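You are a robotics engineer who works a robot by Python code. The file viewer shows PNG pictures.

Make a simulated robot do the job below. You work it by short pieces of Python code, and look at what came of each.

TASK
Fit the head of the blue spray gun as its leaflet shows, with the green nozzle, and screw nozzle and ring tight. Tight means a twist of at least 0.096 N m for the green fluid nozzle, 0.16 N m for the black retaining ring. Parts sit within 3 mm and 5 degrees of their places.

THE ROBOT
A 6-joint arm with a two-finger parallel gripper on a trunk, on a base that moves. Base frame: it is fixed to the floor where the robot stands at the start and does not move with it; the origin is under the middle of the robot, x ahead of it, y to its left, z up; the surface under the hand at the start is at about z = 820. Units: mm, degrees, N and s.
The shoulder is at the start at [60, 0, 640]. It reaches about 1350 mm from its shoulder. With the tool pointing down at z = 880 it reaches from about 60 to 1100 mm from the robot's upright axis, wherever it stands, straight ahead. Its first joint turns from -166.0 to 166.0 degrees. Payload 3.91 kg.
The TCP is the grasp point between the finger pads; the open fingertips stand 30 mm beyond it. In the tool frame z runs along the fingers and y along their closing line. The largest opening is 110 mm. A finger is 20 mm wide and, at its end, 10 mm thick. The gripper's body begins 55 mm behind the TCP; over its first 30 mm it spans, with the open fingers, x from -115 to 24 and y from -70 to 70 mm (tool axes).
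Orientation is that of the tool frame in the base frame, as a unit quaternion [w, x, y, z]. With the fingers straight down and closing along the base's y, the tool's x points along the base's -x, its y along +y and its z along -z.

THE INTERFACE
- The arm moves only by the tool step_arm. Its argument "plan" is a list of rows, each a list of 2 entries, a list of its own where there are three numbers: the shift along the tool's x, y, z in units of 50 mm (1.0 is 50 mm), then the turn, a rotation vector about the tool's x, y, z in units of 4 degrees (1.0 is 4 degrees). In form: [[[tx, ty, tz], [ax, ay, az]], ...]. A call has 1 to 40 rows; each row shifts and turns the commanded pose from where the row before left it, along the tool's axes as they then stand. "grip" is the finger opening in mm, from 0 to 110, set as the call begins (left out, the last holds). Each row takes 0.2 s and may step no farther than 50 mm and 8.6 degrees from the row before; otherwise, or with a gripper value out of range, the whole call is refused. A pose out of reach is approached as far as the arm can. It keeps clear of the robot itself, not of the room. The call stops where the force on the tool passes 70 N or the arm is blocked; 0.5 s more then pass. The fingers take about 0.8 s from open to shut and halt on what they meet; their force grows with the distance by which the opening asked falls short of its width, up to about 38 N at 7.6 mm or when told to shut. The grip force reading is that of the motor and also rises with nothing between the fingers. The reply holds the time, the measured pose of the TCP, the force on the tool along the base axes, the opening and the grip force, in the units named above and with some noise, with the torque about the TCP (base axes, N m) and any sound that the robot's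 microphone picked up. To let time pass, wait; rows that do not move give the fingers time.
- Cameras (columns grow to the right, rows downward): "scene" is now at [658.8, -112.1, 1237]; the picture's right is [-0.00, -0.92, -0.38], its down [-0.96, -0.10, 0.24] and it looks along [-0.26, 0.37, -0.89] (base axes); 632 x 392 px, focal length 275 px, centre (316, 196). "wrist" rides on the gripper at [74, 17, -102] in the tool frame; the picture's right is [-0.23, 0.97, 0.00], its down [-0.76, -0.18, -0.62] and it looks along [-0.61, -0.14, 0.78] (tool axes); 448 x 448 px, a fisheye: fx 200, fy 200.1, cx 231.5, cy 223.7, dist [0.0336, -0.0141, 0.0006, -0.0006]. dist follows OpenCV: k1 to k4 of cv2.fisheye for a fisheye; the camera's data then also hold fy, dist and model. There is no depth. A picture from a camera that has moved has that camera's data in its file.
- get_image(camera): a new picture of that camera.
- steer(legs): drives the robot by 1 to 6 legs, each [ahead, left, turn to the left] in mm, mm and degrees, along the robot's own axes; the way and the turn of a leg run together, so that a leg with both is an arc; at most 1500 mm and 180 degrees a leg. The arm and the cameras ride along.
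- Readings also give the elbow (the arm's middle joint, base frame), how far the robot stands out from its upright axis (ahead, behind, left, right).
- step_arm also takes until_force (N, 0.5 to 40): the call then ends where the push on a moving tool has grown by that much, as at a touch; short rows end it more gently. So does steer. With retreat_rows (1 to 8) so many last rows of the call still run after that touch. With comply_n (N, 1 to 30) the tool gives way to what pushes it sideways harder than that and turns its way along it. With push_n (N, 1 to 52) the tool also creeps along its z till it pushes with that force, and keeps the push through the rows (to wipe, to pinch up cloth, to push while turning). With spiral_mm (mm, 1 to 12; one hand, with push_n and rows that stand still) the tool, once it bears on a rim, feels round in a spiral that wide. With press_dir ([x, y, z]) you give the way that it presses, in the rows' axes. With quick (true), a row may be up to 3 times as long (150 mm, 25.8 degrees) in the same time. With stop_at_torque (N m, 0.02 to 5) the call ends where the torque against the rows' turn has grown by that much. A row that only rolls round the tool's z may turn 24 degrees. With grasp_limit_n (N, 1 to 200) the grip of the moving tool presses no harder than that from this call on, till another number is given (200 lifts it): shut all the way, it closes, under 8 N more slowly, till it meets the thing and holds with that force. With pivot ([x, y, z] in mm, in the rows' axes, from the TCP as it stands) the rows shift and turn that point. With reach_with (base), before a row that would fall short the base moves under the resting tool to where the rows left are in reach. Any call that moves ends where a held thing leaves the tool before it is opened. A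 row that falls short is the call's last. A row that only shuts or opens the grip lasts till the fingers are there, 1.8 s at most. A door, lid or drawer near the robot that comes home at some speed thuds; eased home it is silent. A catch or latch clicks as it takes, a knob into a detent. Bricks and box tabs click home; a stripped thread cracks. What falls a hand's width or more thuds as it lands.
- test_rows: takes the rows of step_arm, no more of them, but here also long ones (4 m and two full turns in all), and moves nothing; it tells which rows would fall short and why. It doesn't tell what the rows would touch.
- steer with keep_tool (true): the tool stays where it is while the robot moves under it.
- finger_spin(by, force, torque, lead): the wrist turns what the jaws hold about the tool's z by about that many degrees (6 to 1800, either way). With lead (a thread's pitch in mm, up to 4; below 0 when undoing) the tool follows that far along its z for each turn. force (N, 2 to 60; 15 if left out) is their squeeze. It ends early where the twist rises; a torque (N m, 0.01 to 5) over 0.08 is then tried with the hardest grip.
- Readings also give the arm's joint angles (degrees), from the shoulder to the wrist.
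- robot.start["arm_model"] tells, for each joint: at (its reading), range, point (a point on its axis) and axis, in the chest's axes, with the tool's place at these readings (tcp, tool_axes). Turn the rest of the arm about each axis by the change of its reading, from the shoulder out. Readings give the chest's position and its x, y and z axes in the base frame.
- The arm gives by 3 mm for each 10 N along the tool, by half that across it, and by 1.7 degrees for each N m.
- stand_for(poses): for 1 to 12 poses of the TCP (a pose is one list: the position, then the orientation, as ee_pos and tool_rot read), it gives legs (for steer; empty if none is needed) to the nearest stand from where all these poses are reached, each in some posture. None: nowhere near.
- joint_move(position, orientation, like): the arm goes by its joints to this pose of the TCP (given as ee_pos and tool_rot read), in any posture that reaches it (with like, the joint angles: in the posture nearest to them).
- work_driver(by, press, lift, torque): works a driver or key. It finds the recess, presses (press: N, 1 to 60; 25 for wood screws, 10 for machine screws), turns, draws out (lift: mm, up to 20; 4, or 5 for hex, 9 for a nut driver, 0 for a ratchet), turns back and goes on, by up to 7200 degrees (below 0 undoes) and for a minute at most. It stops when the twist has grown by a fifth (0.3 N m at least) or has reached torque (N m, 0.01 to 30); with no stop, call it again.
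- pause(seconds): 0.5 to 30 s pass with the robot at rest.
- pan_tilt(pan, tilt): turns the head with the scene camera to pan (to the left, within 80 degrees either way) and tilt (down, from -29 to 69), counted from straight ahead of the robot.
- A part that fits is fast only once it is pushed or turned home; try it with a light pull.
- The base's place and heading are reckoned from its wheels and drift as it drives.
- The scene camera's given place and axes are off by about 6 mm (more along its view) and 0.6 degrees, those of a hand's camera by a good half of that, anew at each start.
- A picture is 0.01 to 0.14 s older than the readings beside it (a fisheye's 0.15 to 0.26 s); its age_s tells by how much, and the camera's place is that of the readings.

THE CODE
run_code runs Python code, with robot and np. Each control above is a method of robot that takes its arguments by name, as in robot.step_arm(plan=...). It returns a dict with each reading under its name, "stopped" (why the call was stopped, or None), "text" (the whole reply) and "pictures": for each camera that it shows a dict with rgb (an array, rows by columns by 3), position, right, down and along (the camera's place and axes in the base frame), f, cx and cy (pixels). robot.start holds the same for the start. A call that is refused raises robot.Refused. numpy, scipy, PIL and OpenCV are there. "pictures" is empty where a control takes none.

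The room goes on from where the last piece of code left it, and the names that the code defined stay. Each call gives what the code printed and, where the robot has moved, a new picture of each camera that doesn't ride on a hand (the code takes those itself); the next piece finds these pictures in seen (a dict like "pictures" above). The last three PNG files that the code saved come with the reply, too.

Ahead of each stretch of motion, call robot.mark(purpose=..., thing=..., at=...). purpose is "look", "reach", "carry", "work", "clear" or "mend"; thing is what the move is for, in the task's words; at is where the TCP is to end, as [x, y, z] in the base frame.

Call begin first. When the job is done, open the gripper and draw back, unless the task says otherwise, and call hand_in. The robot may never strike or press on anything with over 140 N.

Request:
begin()

```text
The code runs in /workdir/runs/start0.
clock: 0.0
ee_pos: [574.5, -151.3, 1198.7]
tool_rot: [-0.002, -0.001, 1.0, 0.0]
ft_force: [0.2, 0.3, 0.2]
moment: [-0.01, -0.02, -0.02]
grip_width: 109.9
gripper_force: 0.0
joint angles: [16.3, -3.4, 0.0, 80.1, 0.0, 103.3, -16.3]
elbow: [68.5, -2.6, 1234.6]
robot x, y, heading: [2.6, 0.6, 0.3]
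stands out: [693.0, 305.0, 305.0, 305.0]
chest position: [61.0, 0.6, 639.9]
chest axes: [[1.0, 0.0, -0.0026], [0.0, 1.0, 0.0005], [0.0026, -0.0005, 1.0]]
head pan, tilt: [22.4, 15.2]
at 0 s; pictures: scene
```

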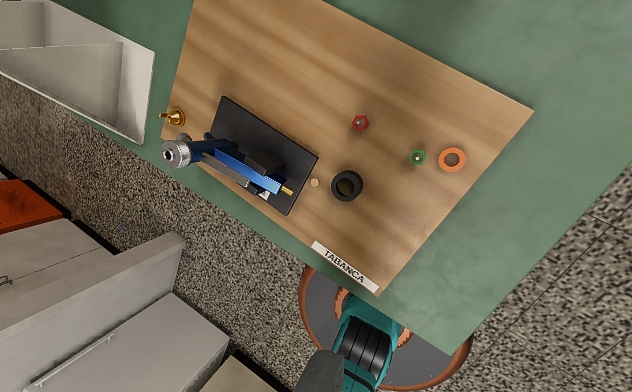

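```python
import pprint
from PIL import Image
s=robot.start
pprint.pprint({k:v for k,v in s.items() if k!='pictures'})
for k,p in s['pictures'].items(): print(k,{a:b for a,b in p.items() if a!='rgb'})
r=robot.get_image(camera='wrist'); print(r.keys()); print(r['text'])
w=r['pictures']['wrist']; print({a:b for a,b in w.items() if a!='rgb'})
Image.fromarray(w['rgb']).resize((1344,1344),Image.LANCZOS).save('w.png')
r=robot.get_image(camera='scene'); sc=r['pictures']['scene']
Image.fromarray(sc['rgb']).resize((632*3,392*3),Image.LANCZOS).save('s.png')
```

```text
{'arm_model': {'at': [16.28, -3.42, 0.0, 80.08, 0.02, 103.25, -16.27],
               'axis': [[0.0026, -0.0005, -1.0],
                        [0.2803, 0.9599, 0.0003],
                        [0.0, 0.0, 0.0],
                        [0.2803, 0.9599, 0.0003],
                        [0.9334, -0.2726, 0.2332],
                        [0.2802, 0.9599, 0.0007],
                        [0.0041, -0.0005, -1.0]],
               'point': [[-1.3, 0.2, -149.3],
                         [-1.7, 0.3, 0.7],
                         [-12.3, 3.4, 178.2],
                         [7.2, -2.5, 595.2],
                         [160.3, -47.2, 681.0],
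                         [507.6, -148.6, 767.8],
                         [507.9, -148.7, 697.8]],
               'range': [[-164.0, 164.0],
                         [-84.0, 118.0],
                         [0.0, 0.0],
                         [2.0, 147.0],
                         [-164.0, 164.0],
                         [-115.0, 115.0],
                         [-172.0, 172.0]],
               'slides': [False, False, False, False, False, False, False],
               'tcp': [508.5, -148.7, 562.8],
               'tool_axes': [[-1.0, 0.0001, -0.0041],
                             [0.0001, 1.0, -0.0005],
                             [0.0041, -0.0005, -1.0]]},
 'chest axes': [[1.0, 0.0, -0.0026],
                [0.0, 1.0, 0.0005],
                [0.0026, -0.0005, 1.0]],
 'chest position': [61.0, 0.6, 639.9],
 'clock': 0.0,
 'ee_pos': [574.5, -151.3, 1198.7],
 'elbow': [68.5, -2.6, 1234.6],
 'ft_force': [0.2, 0.3, 0.2],
 'grip_width': 109.9,
 'gripper_force': 0.0,
 'head pan, tilt': [22.4, 15.2],
 'joint angles': [16.3, -3.4, 0.0, 80.1, 0.0, 103.3, -16.3],
 'moment': [-0.01, -0.02, -0.02],
 'robot x, y, heading': [2.6, 0.6, 0.3],
 'stands out': [693.0, 305.0, 305.0, 305.0],
 'stopped': None,
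 'text': 'clock: 0.0\n'
         'ee_pos: [574.5, -151.3, 1198.7]\n'
         'tool_rot: [-0.002, -0.001, 1.0, 0.0]\n'
         'ft_force: [0.2, 0.3, 0.2]\n'
         'moment: [-0.01, -0.02, -0.02]\n'
         'grip_width: 109.9\n'
         'gripper_force: 0.0\n'
         'joint angles: [16.3, -3.4, 0.0, 80.1, 0.0, 103.3, -16.3]\n'
         'elbow: [68.5, -2.6, 1234.6]\n'
         'robot x, y, heading: [2.6, 0.6, 0.3]\n'
         'stands out: [693.0, 305.0, 305.0, 305.0]\n'
         'chest position: [61.0, 0.6, 639.9]\n'
         'chest axes: [[1.0, 0.0, -0.0026], [0.0, 1.0, 0.0005], [0.0026, '
         '-0.0005, 1.0]]\n'
         'head pan, tilt: [22.4, 15.2]',
 'tool_rot': [-0.002, -0.001, 1.0, 0.0]}
scene {'position': array([ 658.8, -112.1, 1237. ]), 'right': array([-5.000e-04, -9.243e-01, -3.817e-01]), 'down': array([-0.965 , -0.0997,  0.2427]), 'along': array([-0.2624,  0.3685, -0.8918]), 'f': 274.9, 'cx': 316.0, 'cy': 196.0, 'age_s': 0.04}
wrist {'position': array([ 501.6, -134.3, 1299.6]), 'right': array([ 2.266e-01,  9.740e-01, -1.000e-04]), 'down': array([ 0.7637, -0.1777,  0.6205]), 'along': array([ 0.6044, -0.1407, -0.7842]), 'f': 200.0, 'cx': 231.5, 'cy': 223.7, 'fy': 200.1, 'dist': array([ 0.0336, -0.0141,  0.0006, -0.0006]), 'model': 'fisheye', 'age_s': 0.196}
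dict_keys(['stopped', 'text', 'taken', 'pictures'])
taken
{'position': array([ 501.6, -134.3, 1299.6]), 'right': array([ 2.266e-01,  9.740e-01, -1.000e-04]), 'down': array([ 0.7637, -0.1777,  0.6205]), 'along': array([ 0.6044, -0.1407, -0.7842]), 'f': 200.0, 'cx': 231.5, 'cy': 223.7, 'fy': 200.1, 'dist': array([ 0.0336, -0.0141,  0.0006, -0.0006]), 'model': 'fisheye', 'age_s': 0.196}
at 0 s; pictures: w.png, s.png
```

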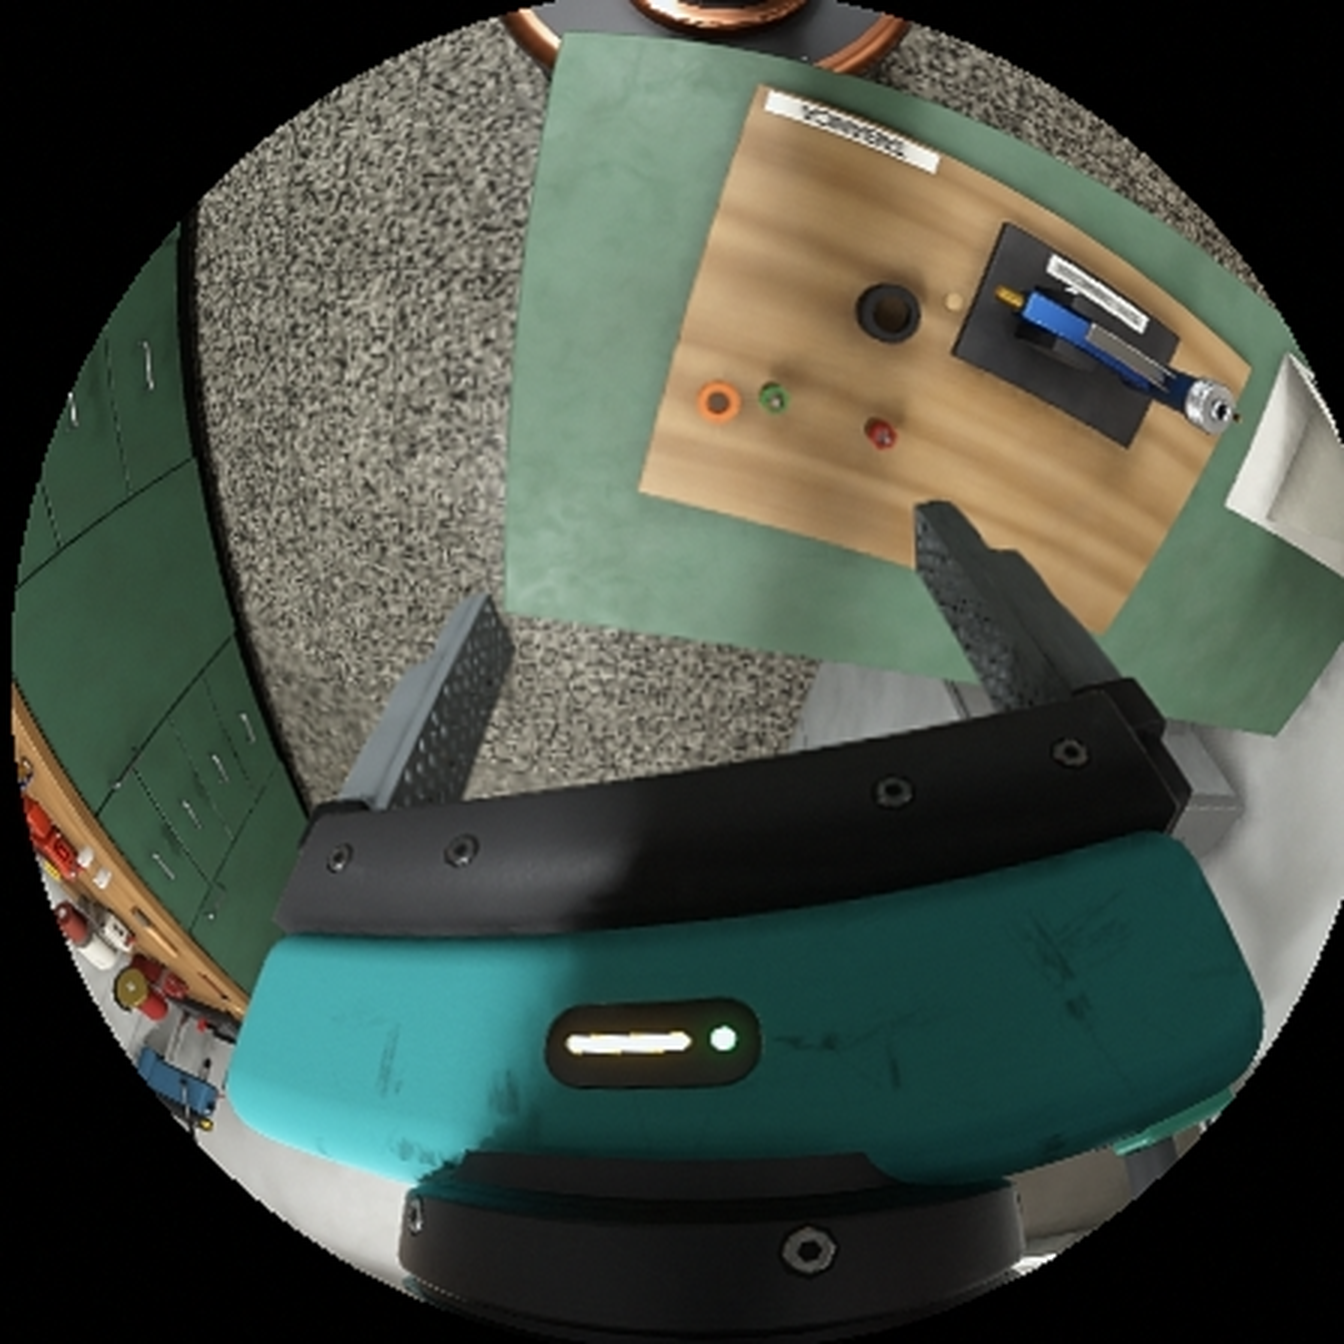

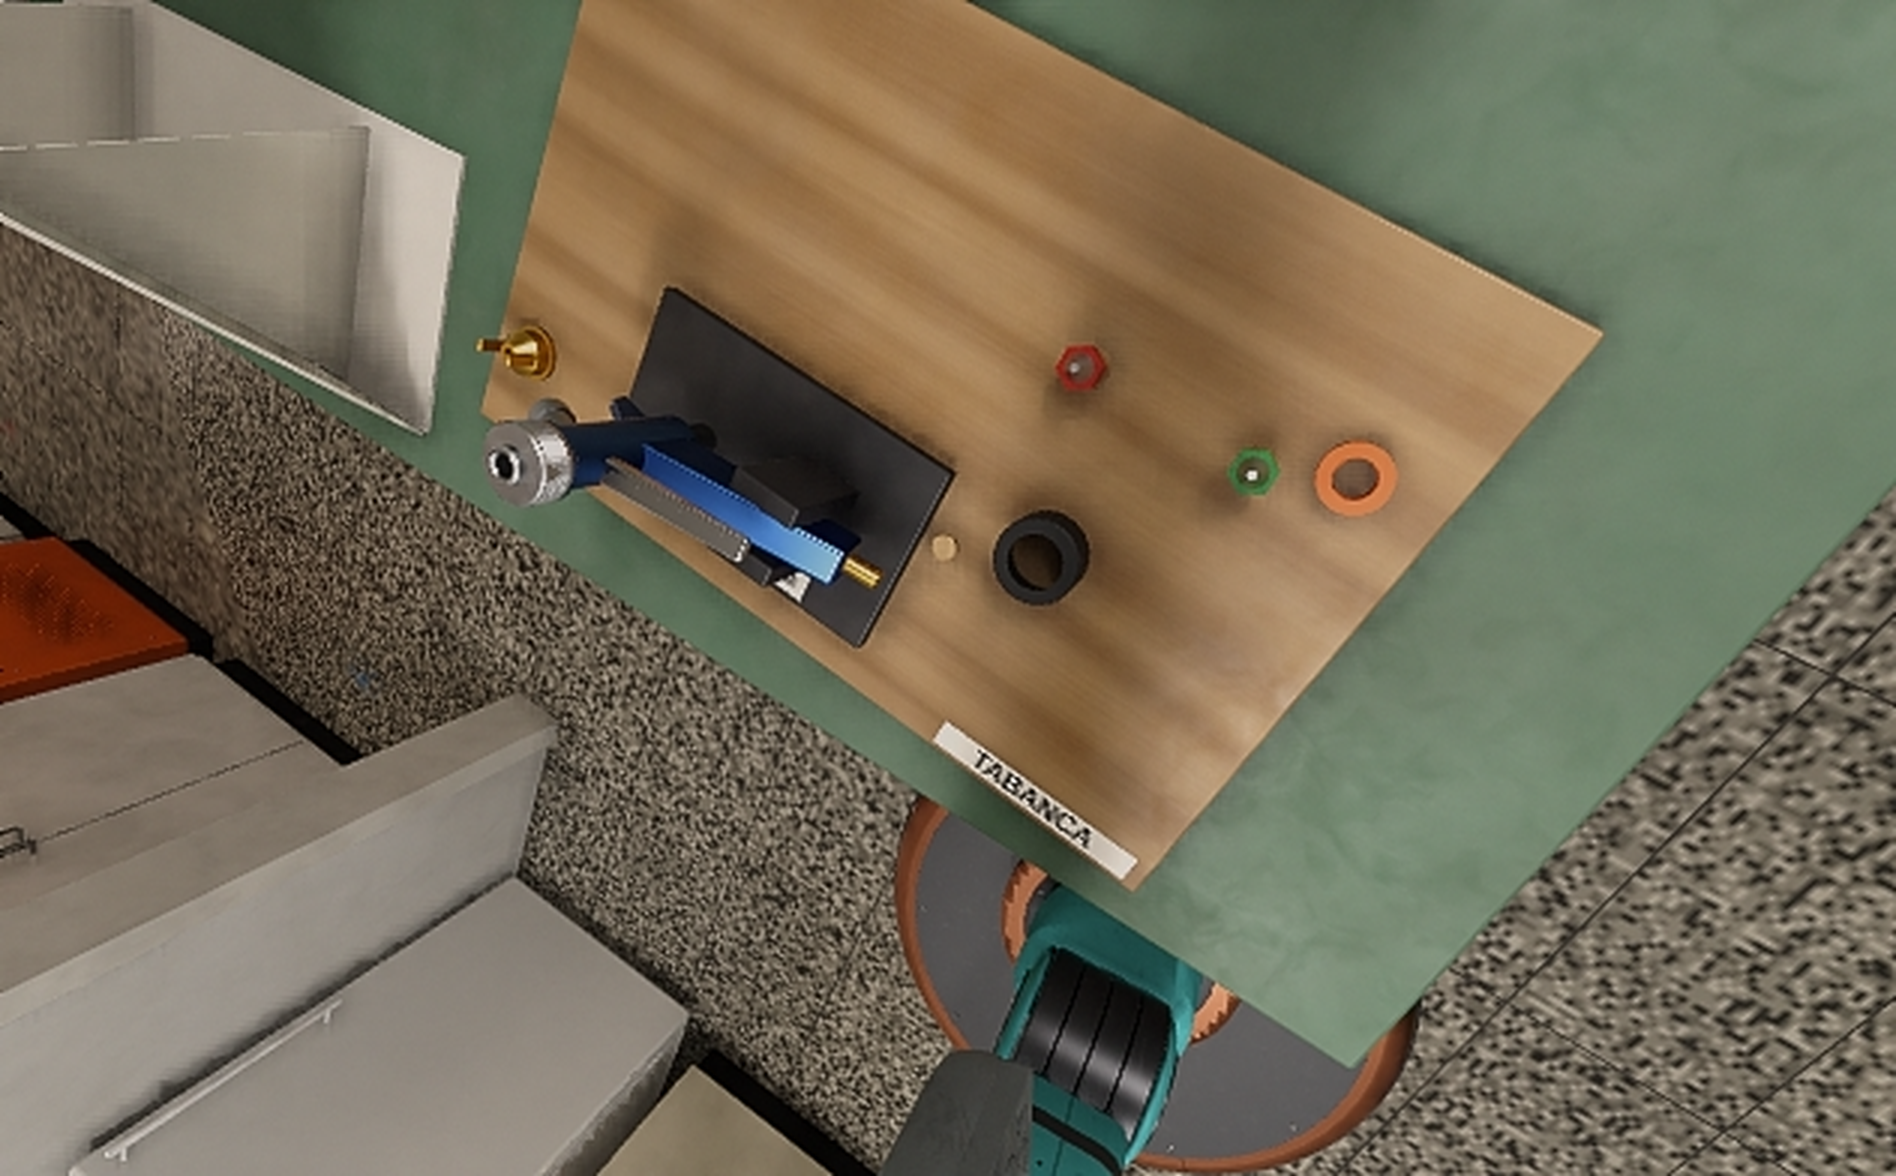

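```python
import cv2
def grab(cam,n=1):
    ims=[]
    for i in range(n):
        p=robot.get_image(camera=cam)['pictures'][cam]; ims.append(p['rgb'].astype(float))
    p=dict(p); p['rgb']=np.clip(np.mean(ims,0),0,255).astype(np.uint8); return p
def crop(p,box,k,name):
    im=Image.fromarray(p['rgb']).crop(box); im=im.resize((im.width*k,im.height*k),Image.BICUBIC); im.save(name); return im
W0=grab('wrist',6); S0=grab('scene',6)
crop(W0,(300,50,448,180),9,'a.png'); crop(S0,(140,85,330,225),8,'b.png'); crop(S0,(300,100,480,215),8,'c.png')
```

```text
at 0 s; pictures: a.png, b.png, c.png
```

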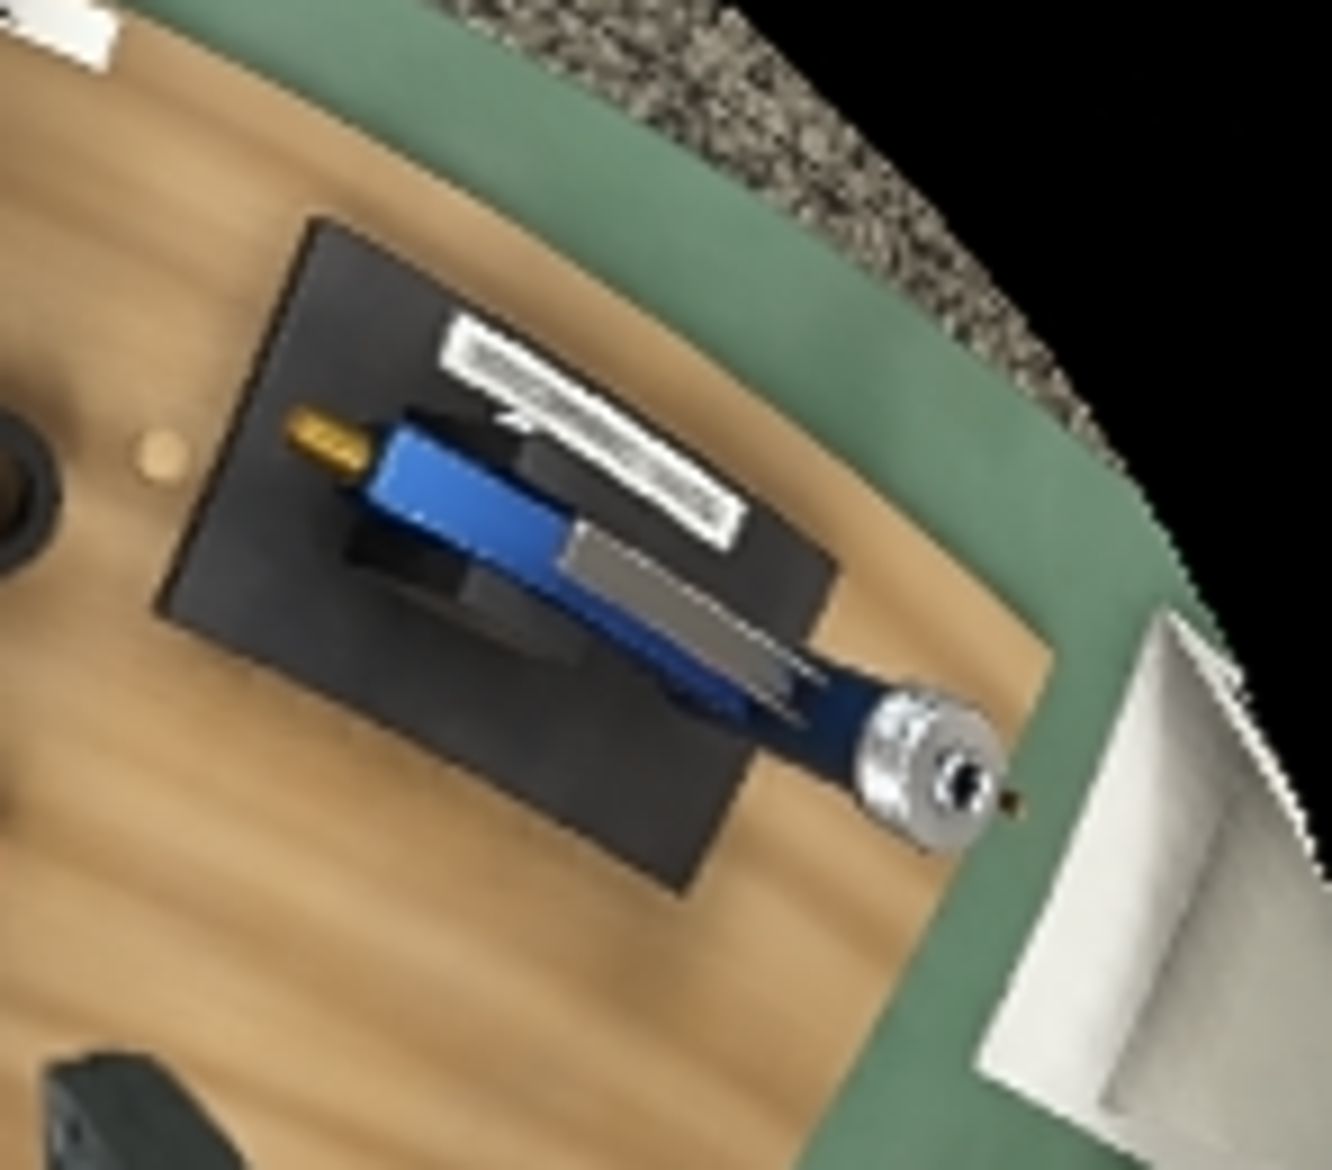

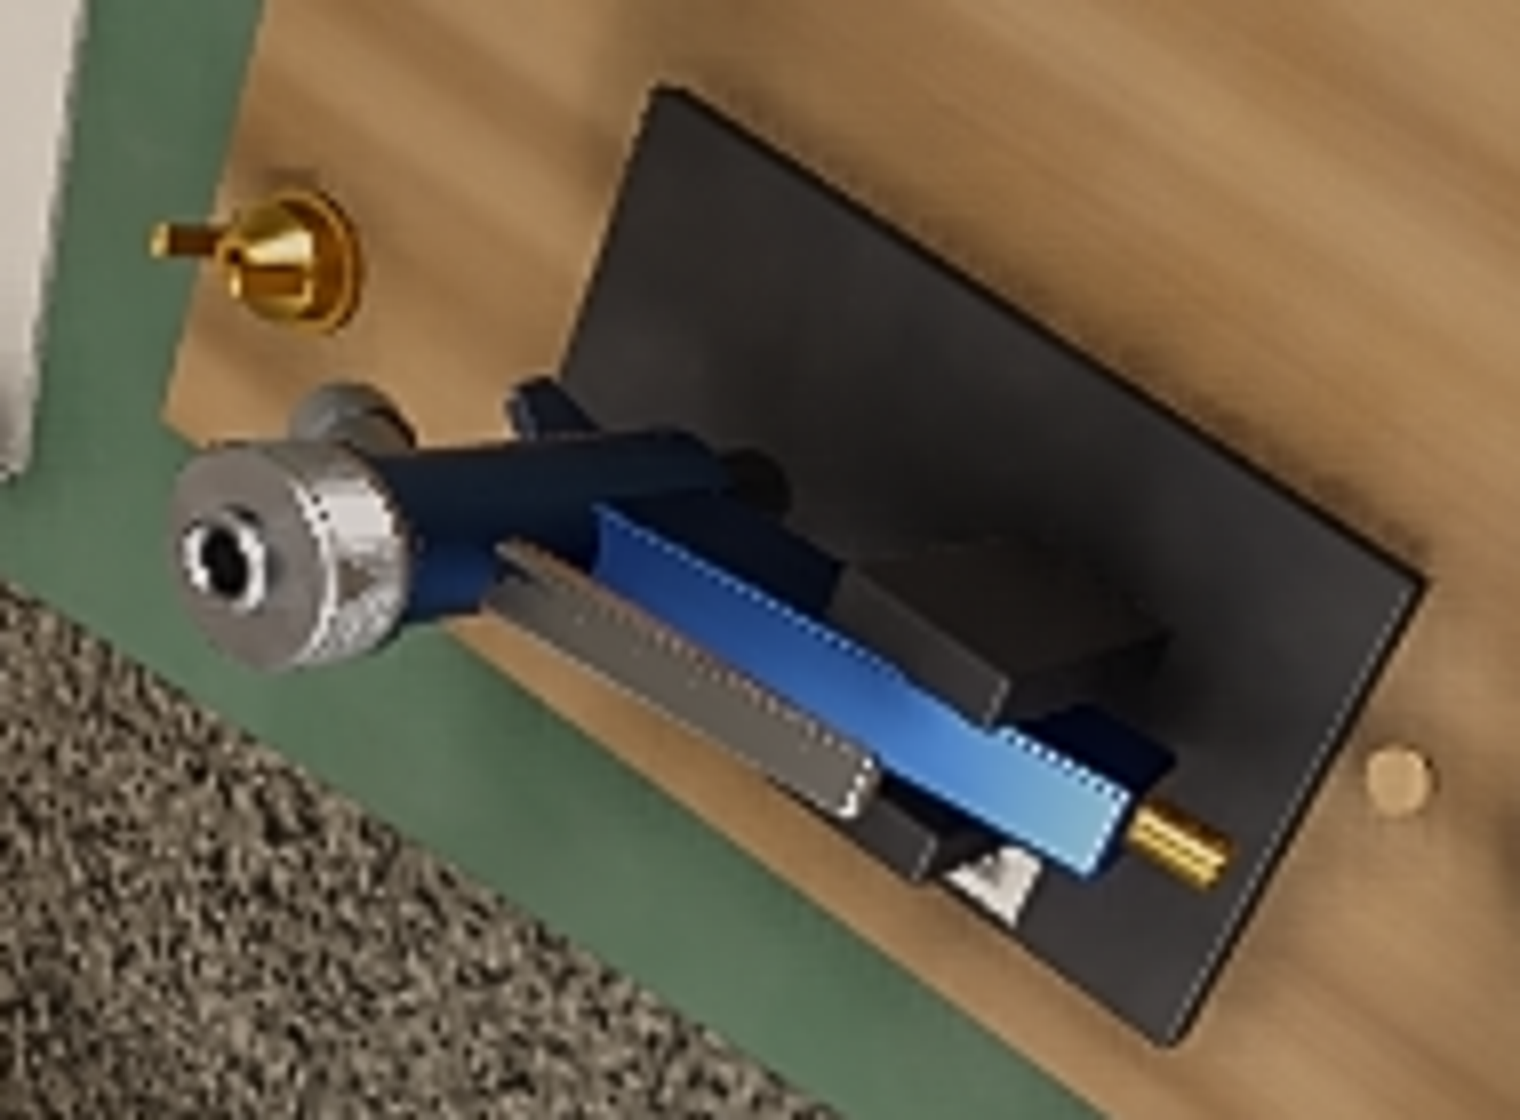

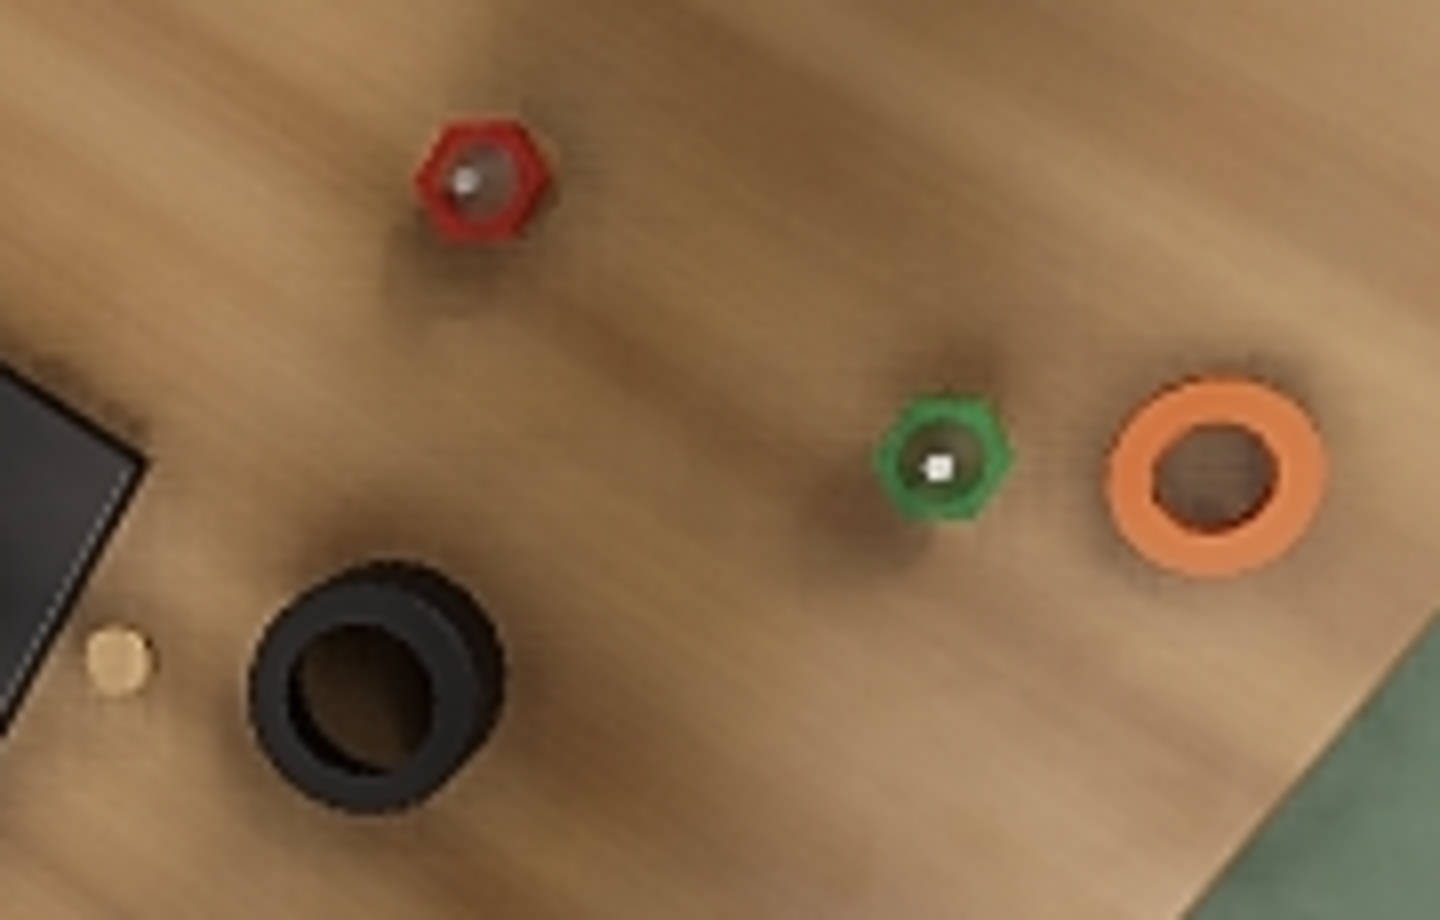

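```python
from scipy.spatial.transform import Rotation as Rot
def ray(p,u,v):
    if p.get('model')=='fisheye':
        K=np.array([[p['f'],0,p['cx']],[0,p['fy'],p['cy']],[0,0,1.]])
        x=(u-p['cx'])/p['f']; y=(v-p['cy'])/p['fy']; td=np.hypot(x,y); t=td; k=p['dist']
        for i in range(20): t=td/(1+k[0]*t**2+k[1]*t**4+k[2]*t**6+k[3]*t**8)
        d=np.array([np.sin(t)*x/max(td,1e-9),np.sin(t)*y/max(td,1e-9),np.cos(t)])
    else:
        d=np.array([(u-p['cx'])/p['f'],(v-p['cy'])/p['f'],1.]); d/=np.linalg.norm(d)
    D=d[0]*p['right']+d[1]*p['down']+d[2]*p['along']
    return np.array(p['position'],float),D/np.linalg.norm(D)
def proj(p,X):
    X=np.asarray(X,float); d=X-p['position']; x=d@p['right']; y=d@p['down']; z=d@p['along']
    if p.get('model')=='fisheye':
        r=np.hypot(x,y); t=np.arctan2(r,z); k=p['dist']; td=t*(1+k[0]*t**2+k[1]*t**4+k[2]*t**6+k[3]*t**8)
        return np.stack([p['cx']+p['f']*td*x/np.maximum(r,1e-9),p['cy']+p['fy']*td*y/np.maximum(r,1e-9)],-1)
    return np.stack([p['cx']+p['f']*x/z,p['cy']+p['f']*y/z],-1)
def onz(p,u,v,z):
    o,d=ray(p,u,v); return o+d*(z-o[2])/d[2]
def tri(obs):
    A=np.zeros((3,3)); b=np.zeros(3); rs=[ray(*o) for o in obs]
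    for o,d in rs:
        M=np.eye(3)-np.outer(d,d); A+=M; b+=M@o
    X=np.linalg.solve(A,b)
    return X,[float(np.linalg.norm(np.cross(X-o,d))) for o,d in rs]
np.set_printoptions(precision=2,suppress=True)
def c(box,k,x,y): return (box[0]+x/k-0.5,box[1]+y/k-0.5)
A=(300,50);B=(140,85);C=(300,100);Z=(0,0)
pairs={'gun top':(c(A,9,962,778),c(B,8,224,560)),
'peg':(c(A,9,162,455),c(B,8,1398,783)),
'plate c1':(c(A,9,165,608),c(B,8,1422,580)),
'plate c2':(c(A,9,686,893),c(B,8,658,88)),
'orange':(c(Z,3,718,402),c(C,8,1215,477)),
'green':(c(Z,3,777,401),c(C,8,938,467)),
'red':(c(Z,3,886,438),c(C,8,465,180)),
'black':(c(Z,3,891,314),c(C,8,362,700)),
'board c':(c(Z,3,640,490),c(Z,3,1603,333)),
'board c2':(c(Z,3,759,86),c(Z,3,1135,890)),
'easel c1':(c(A,9,975,1066),c(Z,3,464,156)),
'easel c2':(c(A,9,1165,610),c(Z,3,428,434)),
'table c':(c(Z,3,564,34),c(Z,3,1352,1067)),
'horn':(c(A,9,1012,803),c(B,8,160,240)),
}
for k,(a,b) in pairs.items(): print(k,*tri([(W0,*a),(S0,*b)]))
def ortho(p,x0,x1,y0,y1,z,k):
    # picture: up=+x, left=+y
    xs=np.arange(x1,x0,-1/k); ys=np.arange(y1,y0,-1/k)
    X,Y=np.meshgrid(xs,ys,indexing='ij'); P=np.stack([X,Y,np.full_like(X,z)],-1)
    uv=proj(p,P).astype(np.float32)
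    return cv2.remap(p['rgb'],uv[...,0],uv[...,1],cv2.INTER_CUBIC)
Image.fromarray(ortho(W0,200,1200,-400,800,820,1)).save('a.png')
Image.fromarray(ortho(S0,200,1200,-400,800,820,1)).save('b.png')
```

```text
gun top [615.57 208.05 971.25] [3.0707244340719746, 3.0707244340718214]
peg [558.94  62.17 817.12] [2.235943841562879, 2.235943841562819]
plate c1 [601.73  58.72 814.85] [1.2453702683013974, 1.2453702683014631]
plate c2 [702.8  240.3  818.59] [2.377446976909865, 2.377446976909924]
orange [ 609.51 -140.58  823.98] [1.2744726460384854, 1.2744726460384463]
green [612.05 -97.28 849.18] [1.0476590284900813, 1.0476590284900995]
red [657.78 -15.23 843.96] [1.9662638396799568, 1.9662638396799466]
black [561.14   1.96 838.88] [2.3922298567669684, 2.3922298567669653]
board c [ 671.2  -222.66  815.44] [0.03264427785184546, 0.032644277851943564]
board c2 [370.67 -56.11 819.27] [2.3730224805502127, 2.373022480550229]
easel c1 [794.94 425.2  790.95] [2.8933158319820564, 2.8933158319818544]
easel c2 [607.75 499.93 796.21] [1.9540541968374892, 1.9540541968376521]
table c [ 286.09 -178.77  811.29] [2.949782914586554, 2.9497829145864873]
horn [670.18 371.81 840.53] [4.569518686961346, 4.569518686961083]
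at 0 s; pictures: a.png, b.png
```

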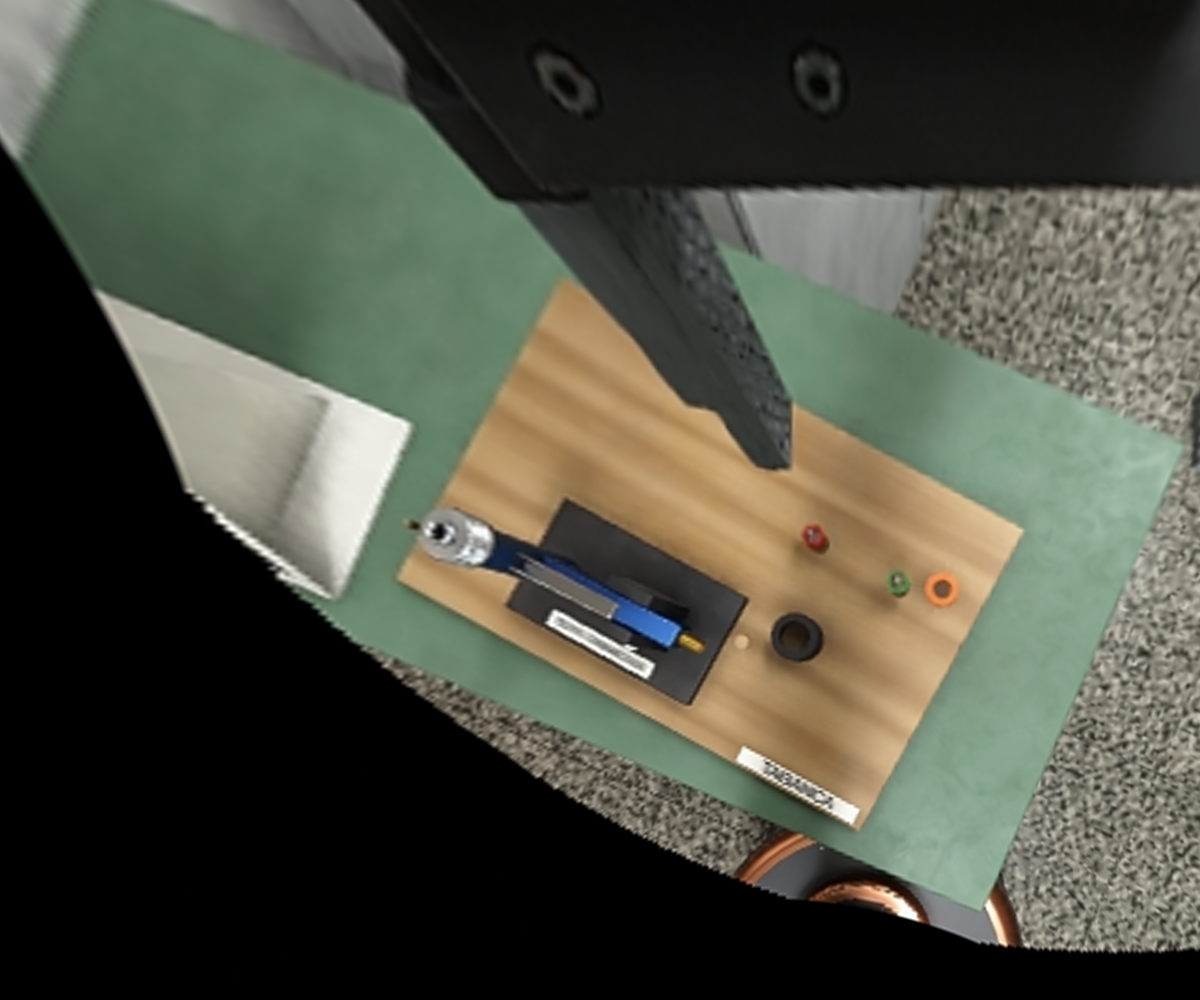

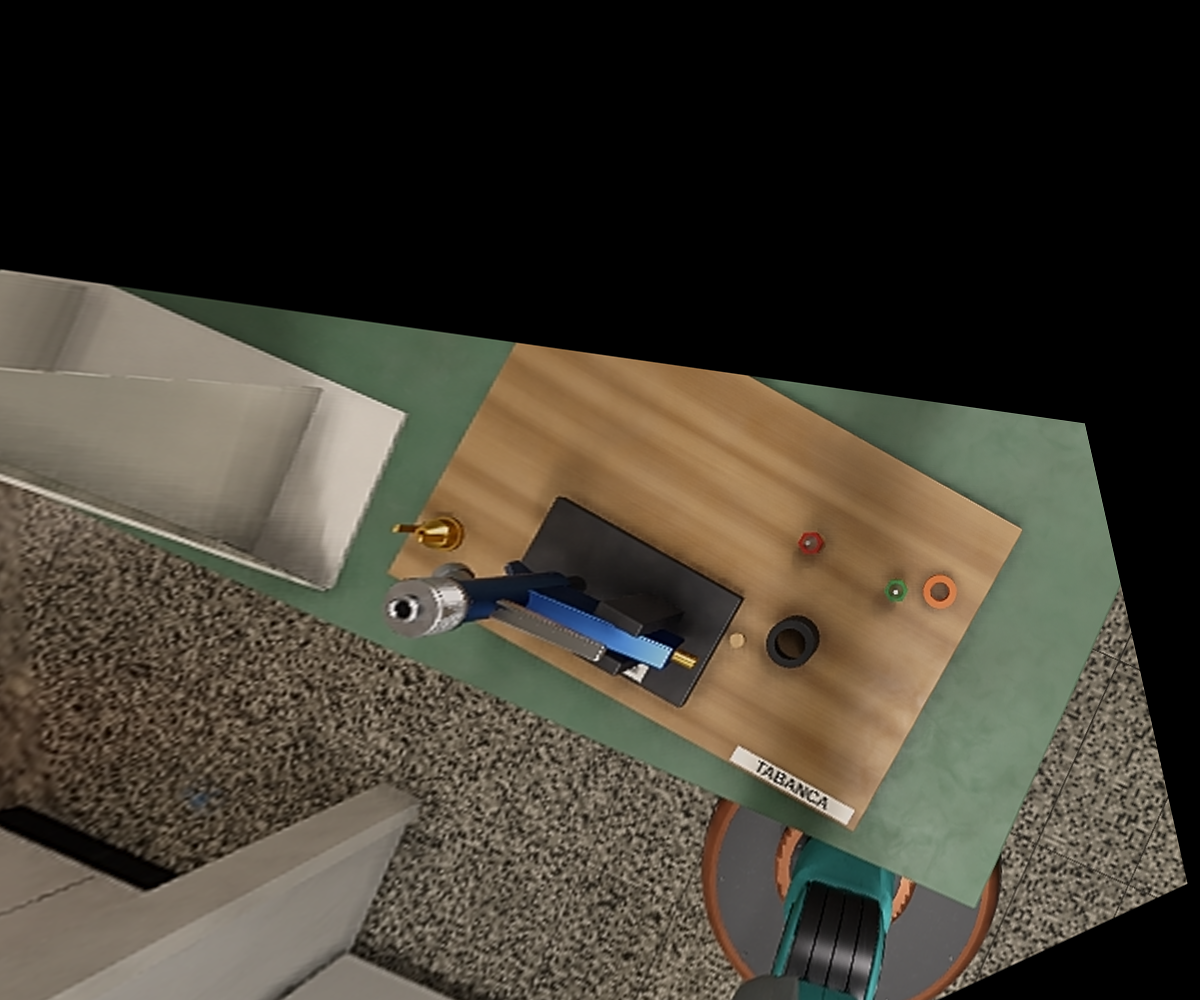

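```python
robot.mark(purpose='look',thing='leaflet',at=[574.5,-151.3,1198.7])
r=robot.pan_tilt(pan=52,tilt=0); print(r['text'])
S1=grab('scene',4); print({a:b for a,b in S1.items() if a!='rgb'})
crop(S1,(0,0,632,392),3,'a.png')
```

```text
clock: 1.3
ee_pos: [574.7, -150.8, 1198.5]
tool_rot: [-0.002, -0.001, 1.0, 0.001]
ft_force: [-0.6, 0.6, -0.4]
moment: [-0.04, -0.02, 0.03]
grip_width: 109.9
gripper_force: 0.1
joint angles: [16.2, -3.4, 0.0, 80.1, 0.0, 103.3, -16.2]
elbow: [72.9, -1.5, 1233.7]
robot x, y, heading: [2.6, 0.6, 0.3]
stands out: [702.0, 305.0, 305.0, 305.0]
chest position: [61.0, 0.6, 639.9]
chest axes: [[1.0, 0.0, -0.0026], [0.0, 1.0, 0.0005], [0.0026, -0.0005, 1.0]]
head pan, tilt: [52.0, 0.0]
{'position': array([ 685.1,  -74. , 1269.2]), 'right': array([-0.  , -0.62, -0.79]), 'down': array([-1.,  0.,  0.]), 'along': array([-0.  ,  0.79, -0.62]), 'f': 274.9, 'cx': 316.0, 'cy': 196.0, 'age_s': 0.044}
at 1 s; pictures: scene, a.png
```

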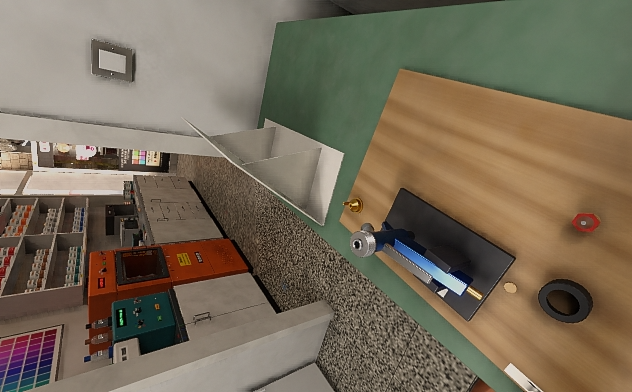

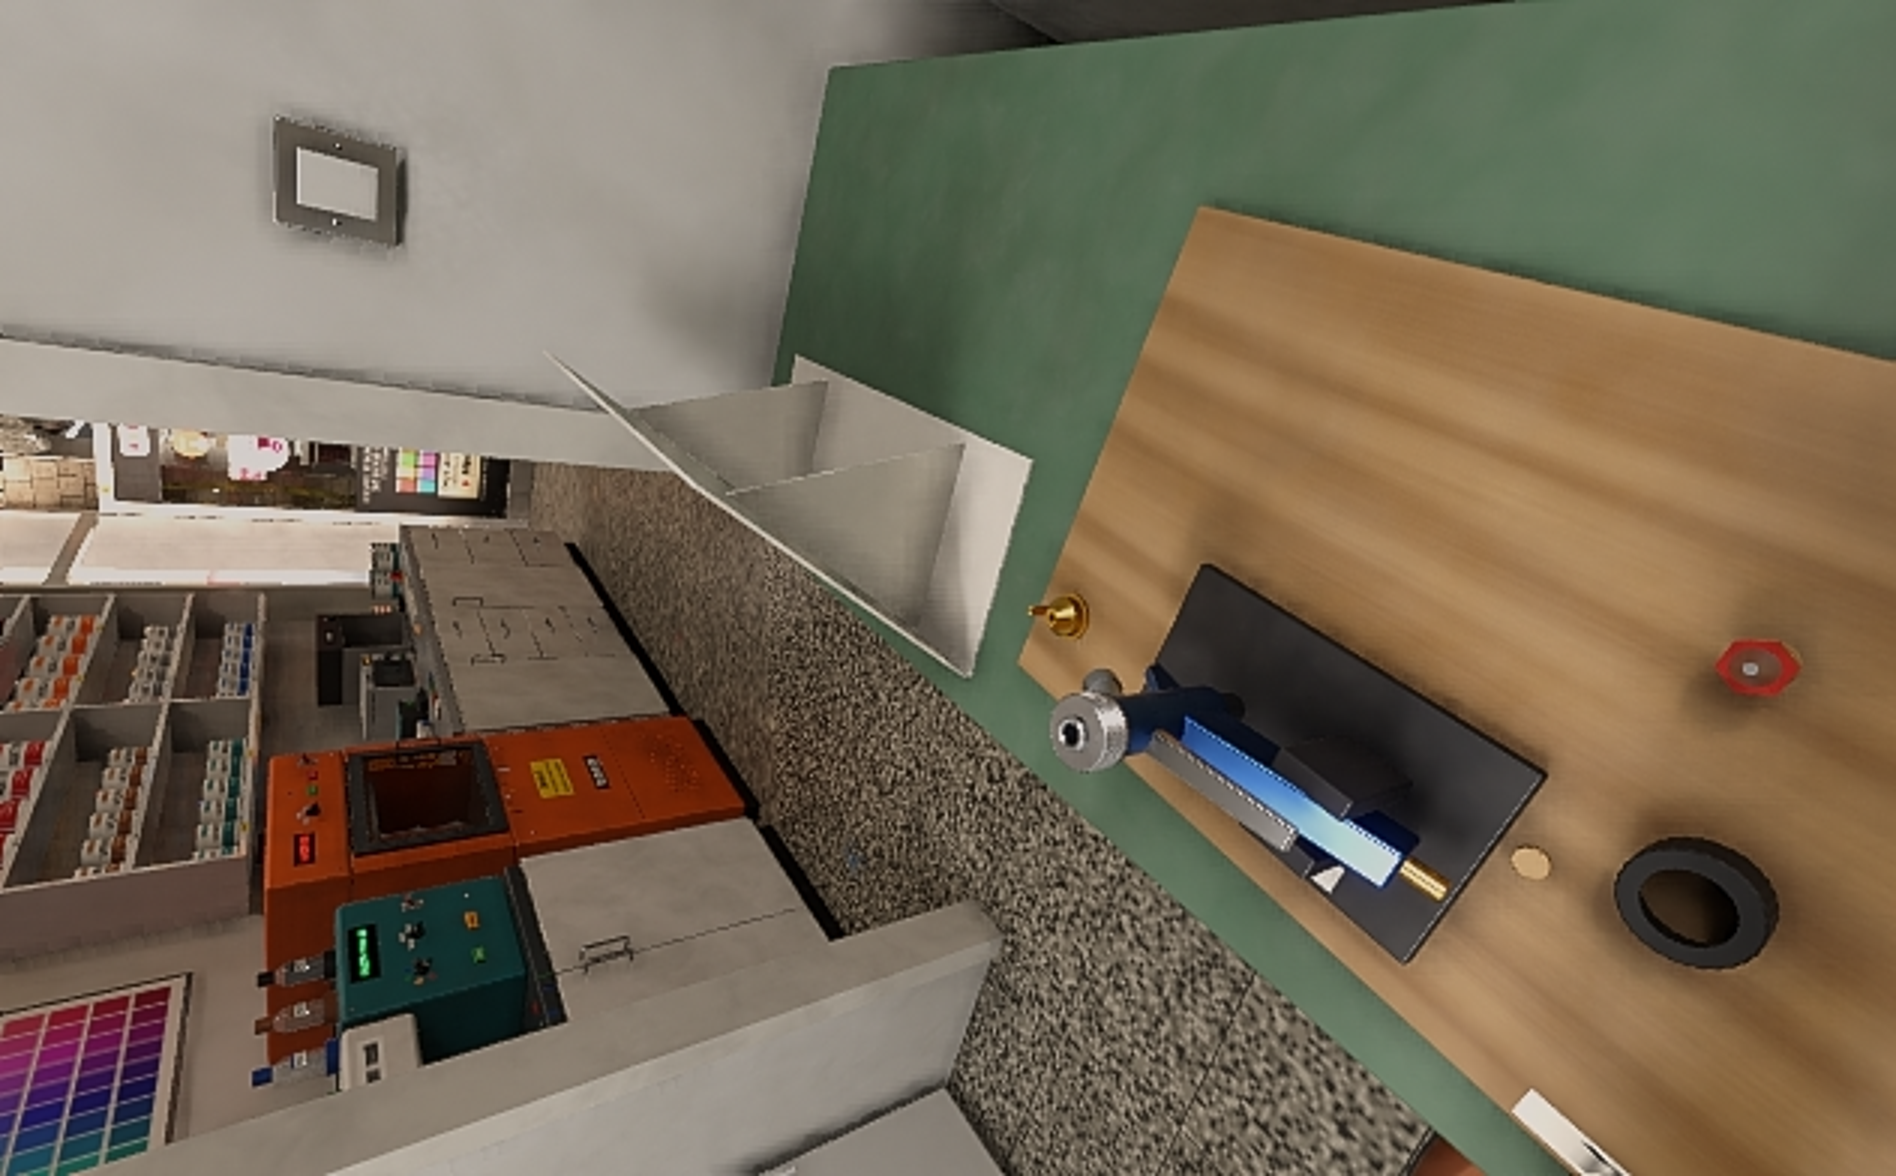

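```python
for n,(x,y,z) in {'easel front near':(970,676,812),'easel back near':(1032,460,812),'easel back far':(797,355,812),'table far corner':(830,68,810),'partition':(1000,935,0),'partition2':(975,903,0),'partition3':(947,1085,0)}.items():
    print(n,onz(S1,*c(Z,3,x,y),z))
print(tri([(S1,*c(Z,3,1069,735)),(S0,*c(B,8,224,560)),(W0,*c(A,9,962,778))]))
print(tri([(S1,*c(Z,3,970,676)),(S0,*c(Z,3,428,434))]))
for z in (1000,1050,1100): print(onz(S1,*c(Z,3,543,350),z))
```

```text
easel front near [608.72 482.86 812.  ]
easel back near [787.63 404.42 812.  ]
easel back far [960.88 803.22 812.  ]
table far corner [1262.31  727.89  810.  ]
partition [-119.58 1363.77    0.  ]
partition2 [ -72.38 1454.4     0.  ]
partition3 [-563.91 1565.88    0.  ]
(array([614.72, 206.66, 973.77]), [2.30737547618783, 2.666083630991166, 3.859711066781774])
(array([608.89, 485.91, 809.03]), [0.7164744185578852, 0.7164744185577455])
[1028.71 1218.44 1000.  ]
[ 964.89  978.39 1050.  ]
[ 901.07  738.34 1100.  ]
at 1 s; pictures: none, as the robot has not moved
```

```python
from scipy.spatial.transform import Slerp
from scipy.interpolate import PchipInterpolator
last={'r':r}
def Rq(q): return Rot.from_quat([q[1],q[2],q[3],q[0]])
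def Ryaw(psi): return Rot.from_euler('z',psi,degrees=True)*Rot.from_matrix(np.diag([-1.,1,-1]))
def pose():
    r=last['r']; return np.array(r['ee_pos'],float),Rq(r['tool_rot'])
def yaw_of(R):
    x=-R.as_matrix()[:,0]; return np.degrees(np.arctan2(x[1],x[0]))
def show(r):
    last['r']=r; p,R=pose()
    print('t',r['clock'],'pos',p,'yaw %.1f'%yaw_of(R),'z',np.round(R.as_matrix()[:,2],4).tolist(),'F',r['ft_force'],'M',r['moment'],'grip',r['grip_width'],r['gripper_force'],'j7',r['joint angles'][-1],'stopped',r['stopped'])
    extra={k:v for k,v in r.items() if k not in robot.start and k!='pictures'}
    if extra: print('   ',extra)
    return r
def round_path(pts,rad):
    pts=[np.asarray(p,float) for p in pts]; out=[pts[0]]
    for i in range(1,len(pts)-1):
        a,b,cc=pts[i-1],pts[i],pts[i+1]
        la=np.linalg.norm(b-a); lb=np.linalg.norm(cc-b)
        ra=min(rad,la*(0.7 if i==1 else .5)); rb=min(rad,lb*(0.7 if i==len(pts)-2 else .5))
        p0=b+(a-b)/la*ra; p1=b+(cc-b)/lb*rb
        for t in np.linspace(0,1,20): out.append((1-t)**2*p0+2*t*(1-t)*b+t*t*p1)
    out.append(pts[-1]); return np.array(out)
def rows_to(pts,R1=None,step=42,rad=50,rot_span=(0,1),dstep=7.5):
    p0,R0=pose(); R1=R0 if R1 is None else R1
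    P=round_path([p0]+list(pts),rad); s=np.r_[0,np.cumsum(np.linalg.norm(np.diff(P,axis=0),axis=1))]; L=s[-1]
    rv=(R0.inv()*R1).as_rotvec()
    for n in range(2,41):
        k=np.arange(n)+.5; w=np.minimum(1,np.minimum(k,n-k)/2.5); u=np.r_[0,np.cumsum(w)]/w.sum()
        Q=np.stack([np.interp(u*L,s,P[:,i]) for i in range(3)],1)
        ur=np.clip((u-rot_span[0])/(rot_span[1]-rot_span[0]),0,1)
        if np.max(np.diff(u))*L<=step and np.max(np.diff(ur))*np.degrees(np.linalg.norm(rv))<=dstep: break
    Rs=[R0*Rot.from_rotvec(rv*x) for x in ur]
    return [[(Rs[i].inv().apply(Q[i+1]-Q[i])/50).tolist(),(np.degrees((Rs[i].inv()*Rs[i+1]).as_rotvec())/4).tolist()] for i in range(n)]
def go(pts,R1=None,step=42,rad=50,rot_span=(0,1),**kw):
    return show(robot.step_arm(plan=rows_to(pts,R1,step,rad,rot_span),**kw))
T=[360,500,1095]
rows=rows_to([[490,200,1160],T],Ryaw(60),rad=200); print(len(rows)); print(robot.test_rows(plan=rows)['text'])
robot.mark(purpose='look',thing='leaflet',at=T)
r=show(robot.step_arm(plan=rows)); print(r['pictures'].keys())
show(robot.pan_tilt(pan=-46,tilt=-28))
S2=grab('scene',6); W2=grab('wrist',4); print({a:b for a,b in S2.items() if a!='rgb'})
crop(S2,(0,0,632,392),3,'a.png'); crop(W2,(0,0,448,448),3,'b.png')
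```

```text
19
every row is in reach
t 6.5 pos [ 359.7  502.8 1094.8] yaw 59.7 z [0.002, -0.0035, -1.0] F [-0.1, 0.2, 0.5] M [-0.03, 0.04, 0.01] grip 109.9 0.1 j7 -0.4 stopped None
    {"joints allow a turn about the tool's z of": [170.0, -170.0]}
dict_keys([])
t 8.7 pos [ 360.2  502.9 1094.5] yaw 59.7 z [0.002, -0.0035, -1.0] F [0.6, -0.7, 0.2] M [-0.01, -0.05, -0.03] grip 109.9 0.1 j7 -0.4 stopped None
{'position': array([ 481.3,  607.3, 1173.3]), 'right': array([ 0.6 , -0.35,  0.72]), 'down': array([-0.15, -0.93, -0.32]), 'along': array([ 0.79,  0.08, -0.61]), 'f': 274.9, 'cx': 316.0, 'cy': 196.0, 'age_s': 0.037}
at 9 s; pictures: scene, a.png, b.png
```

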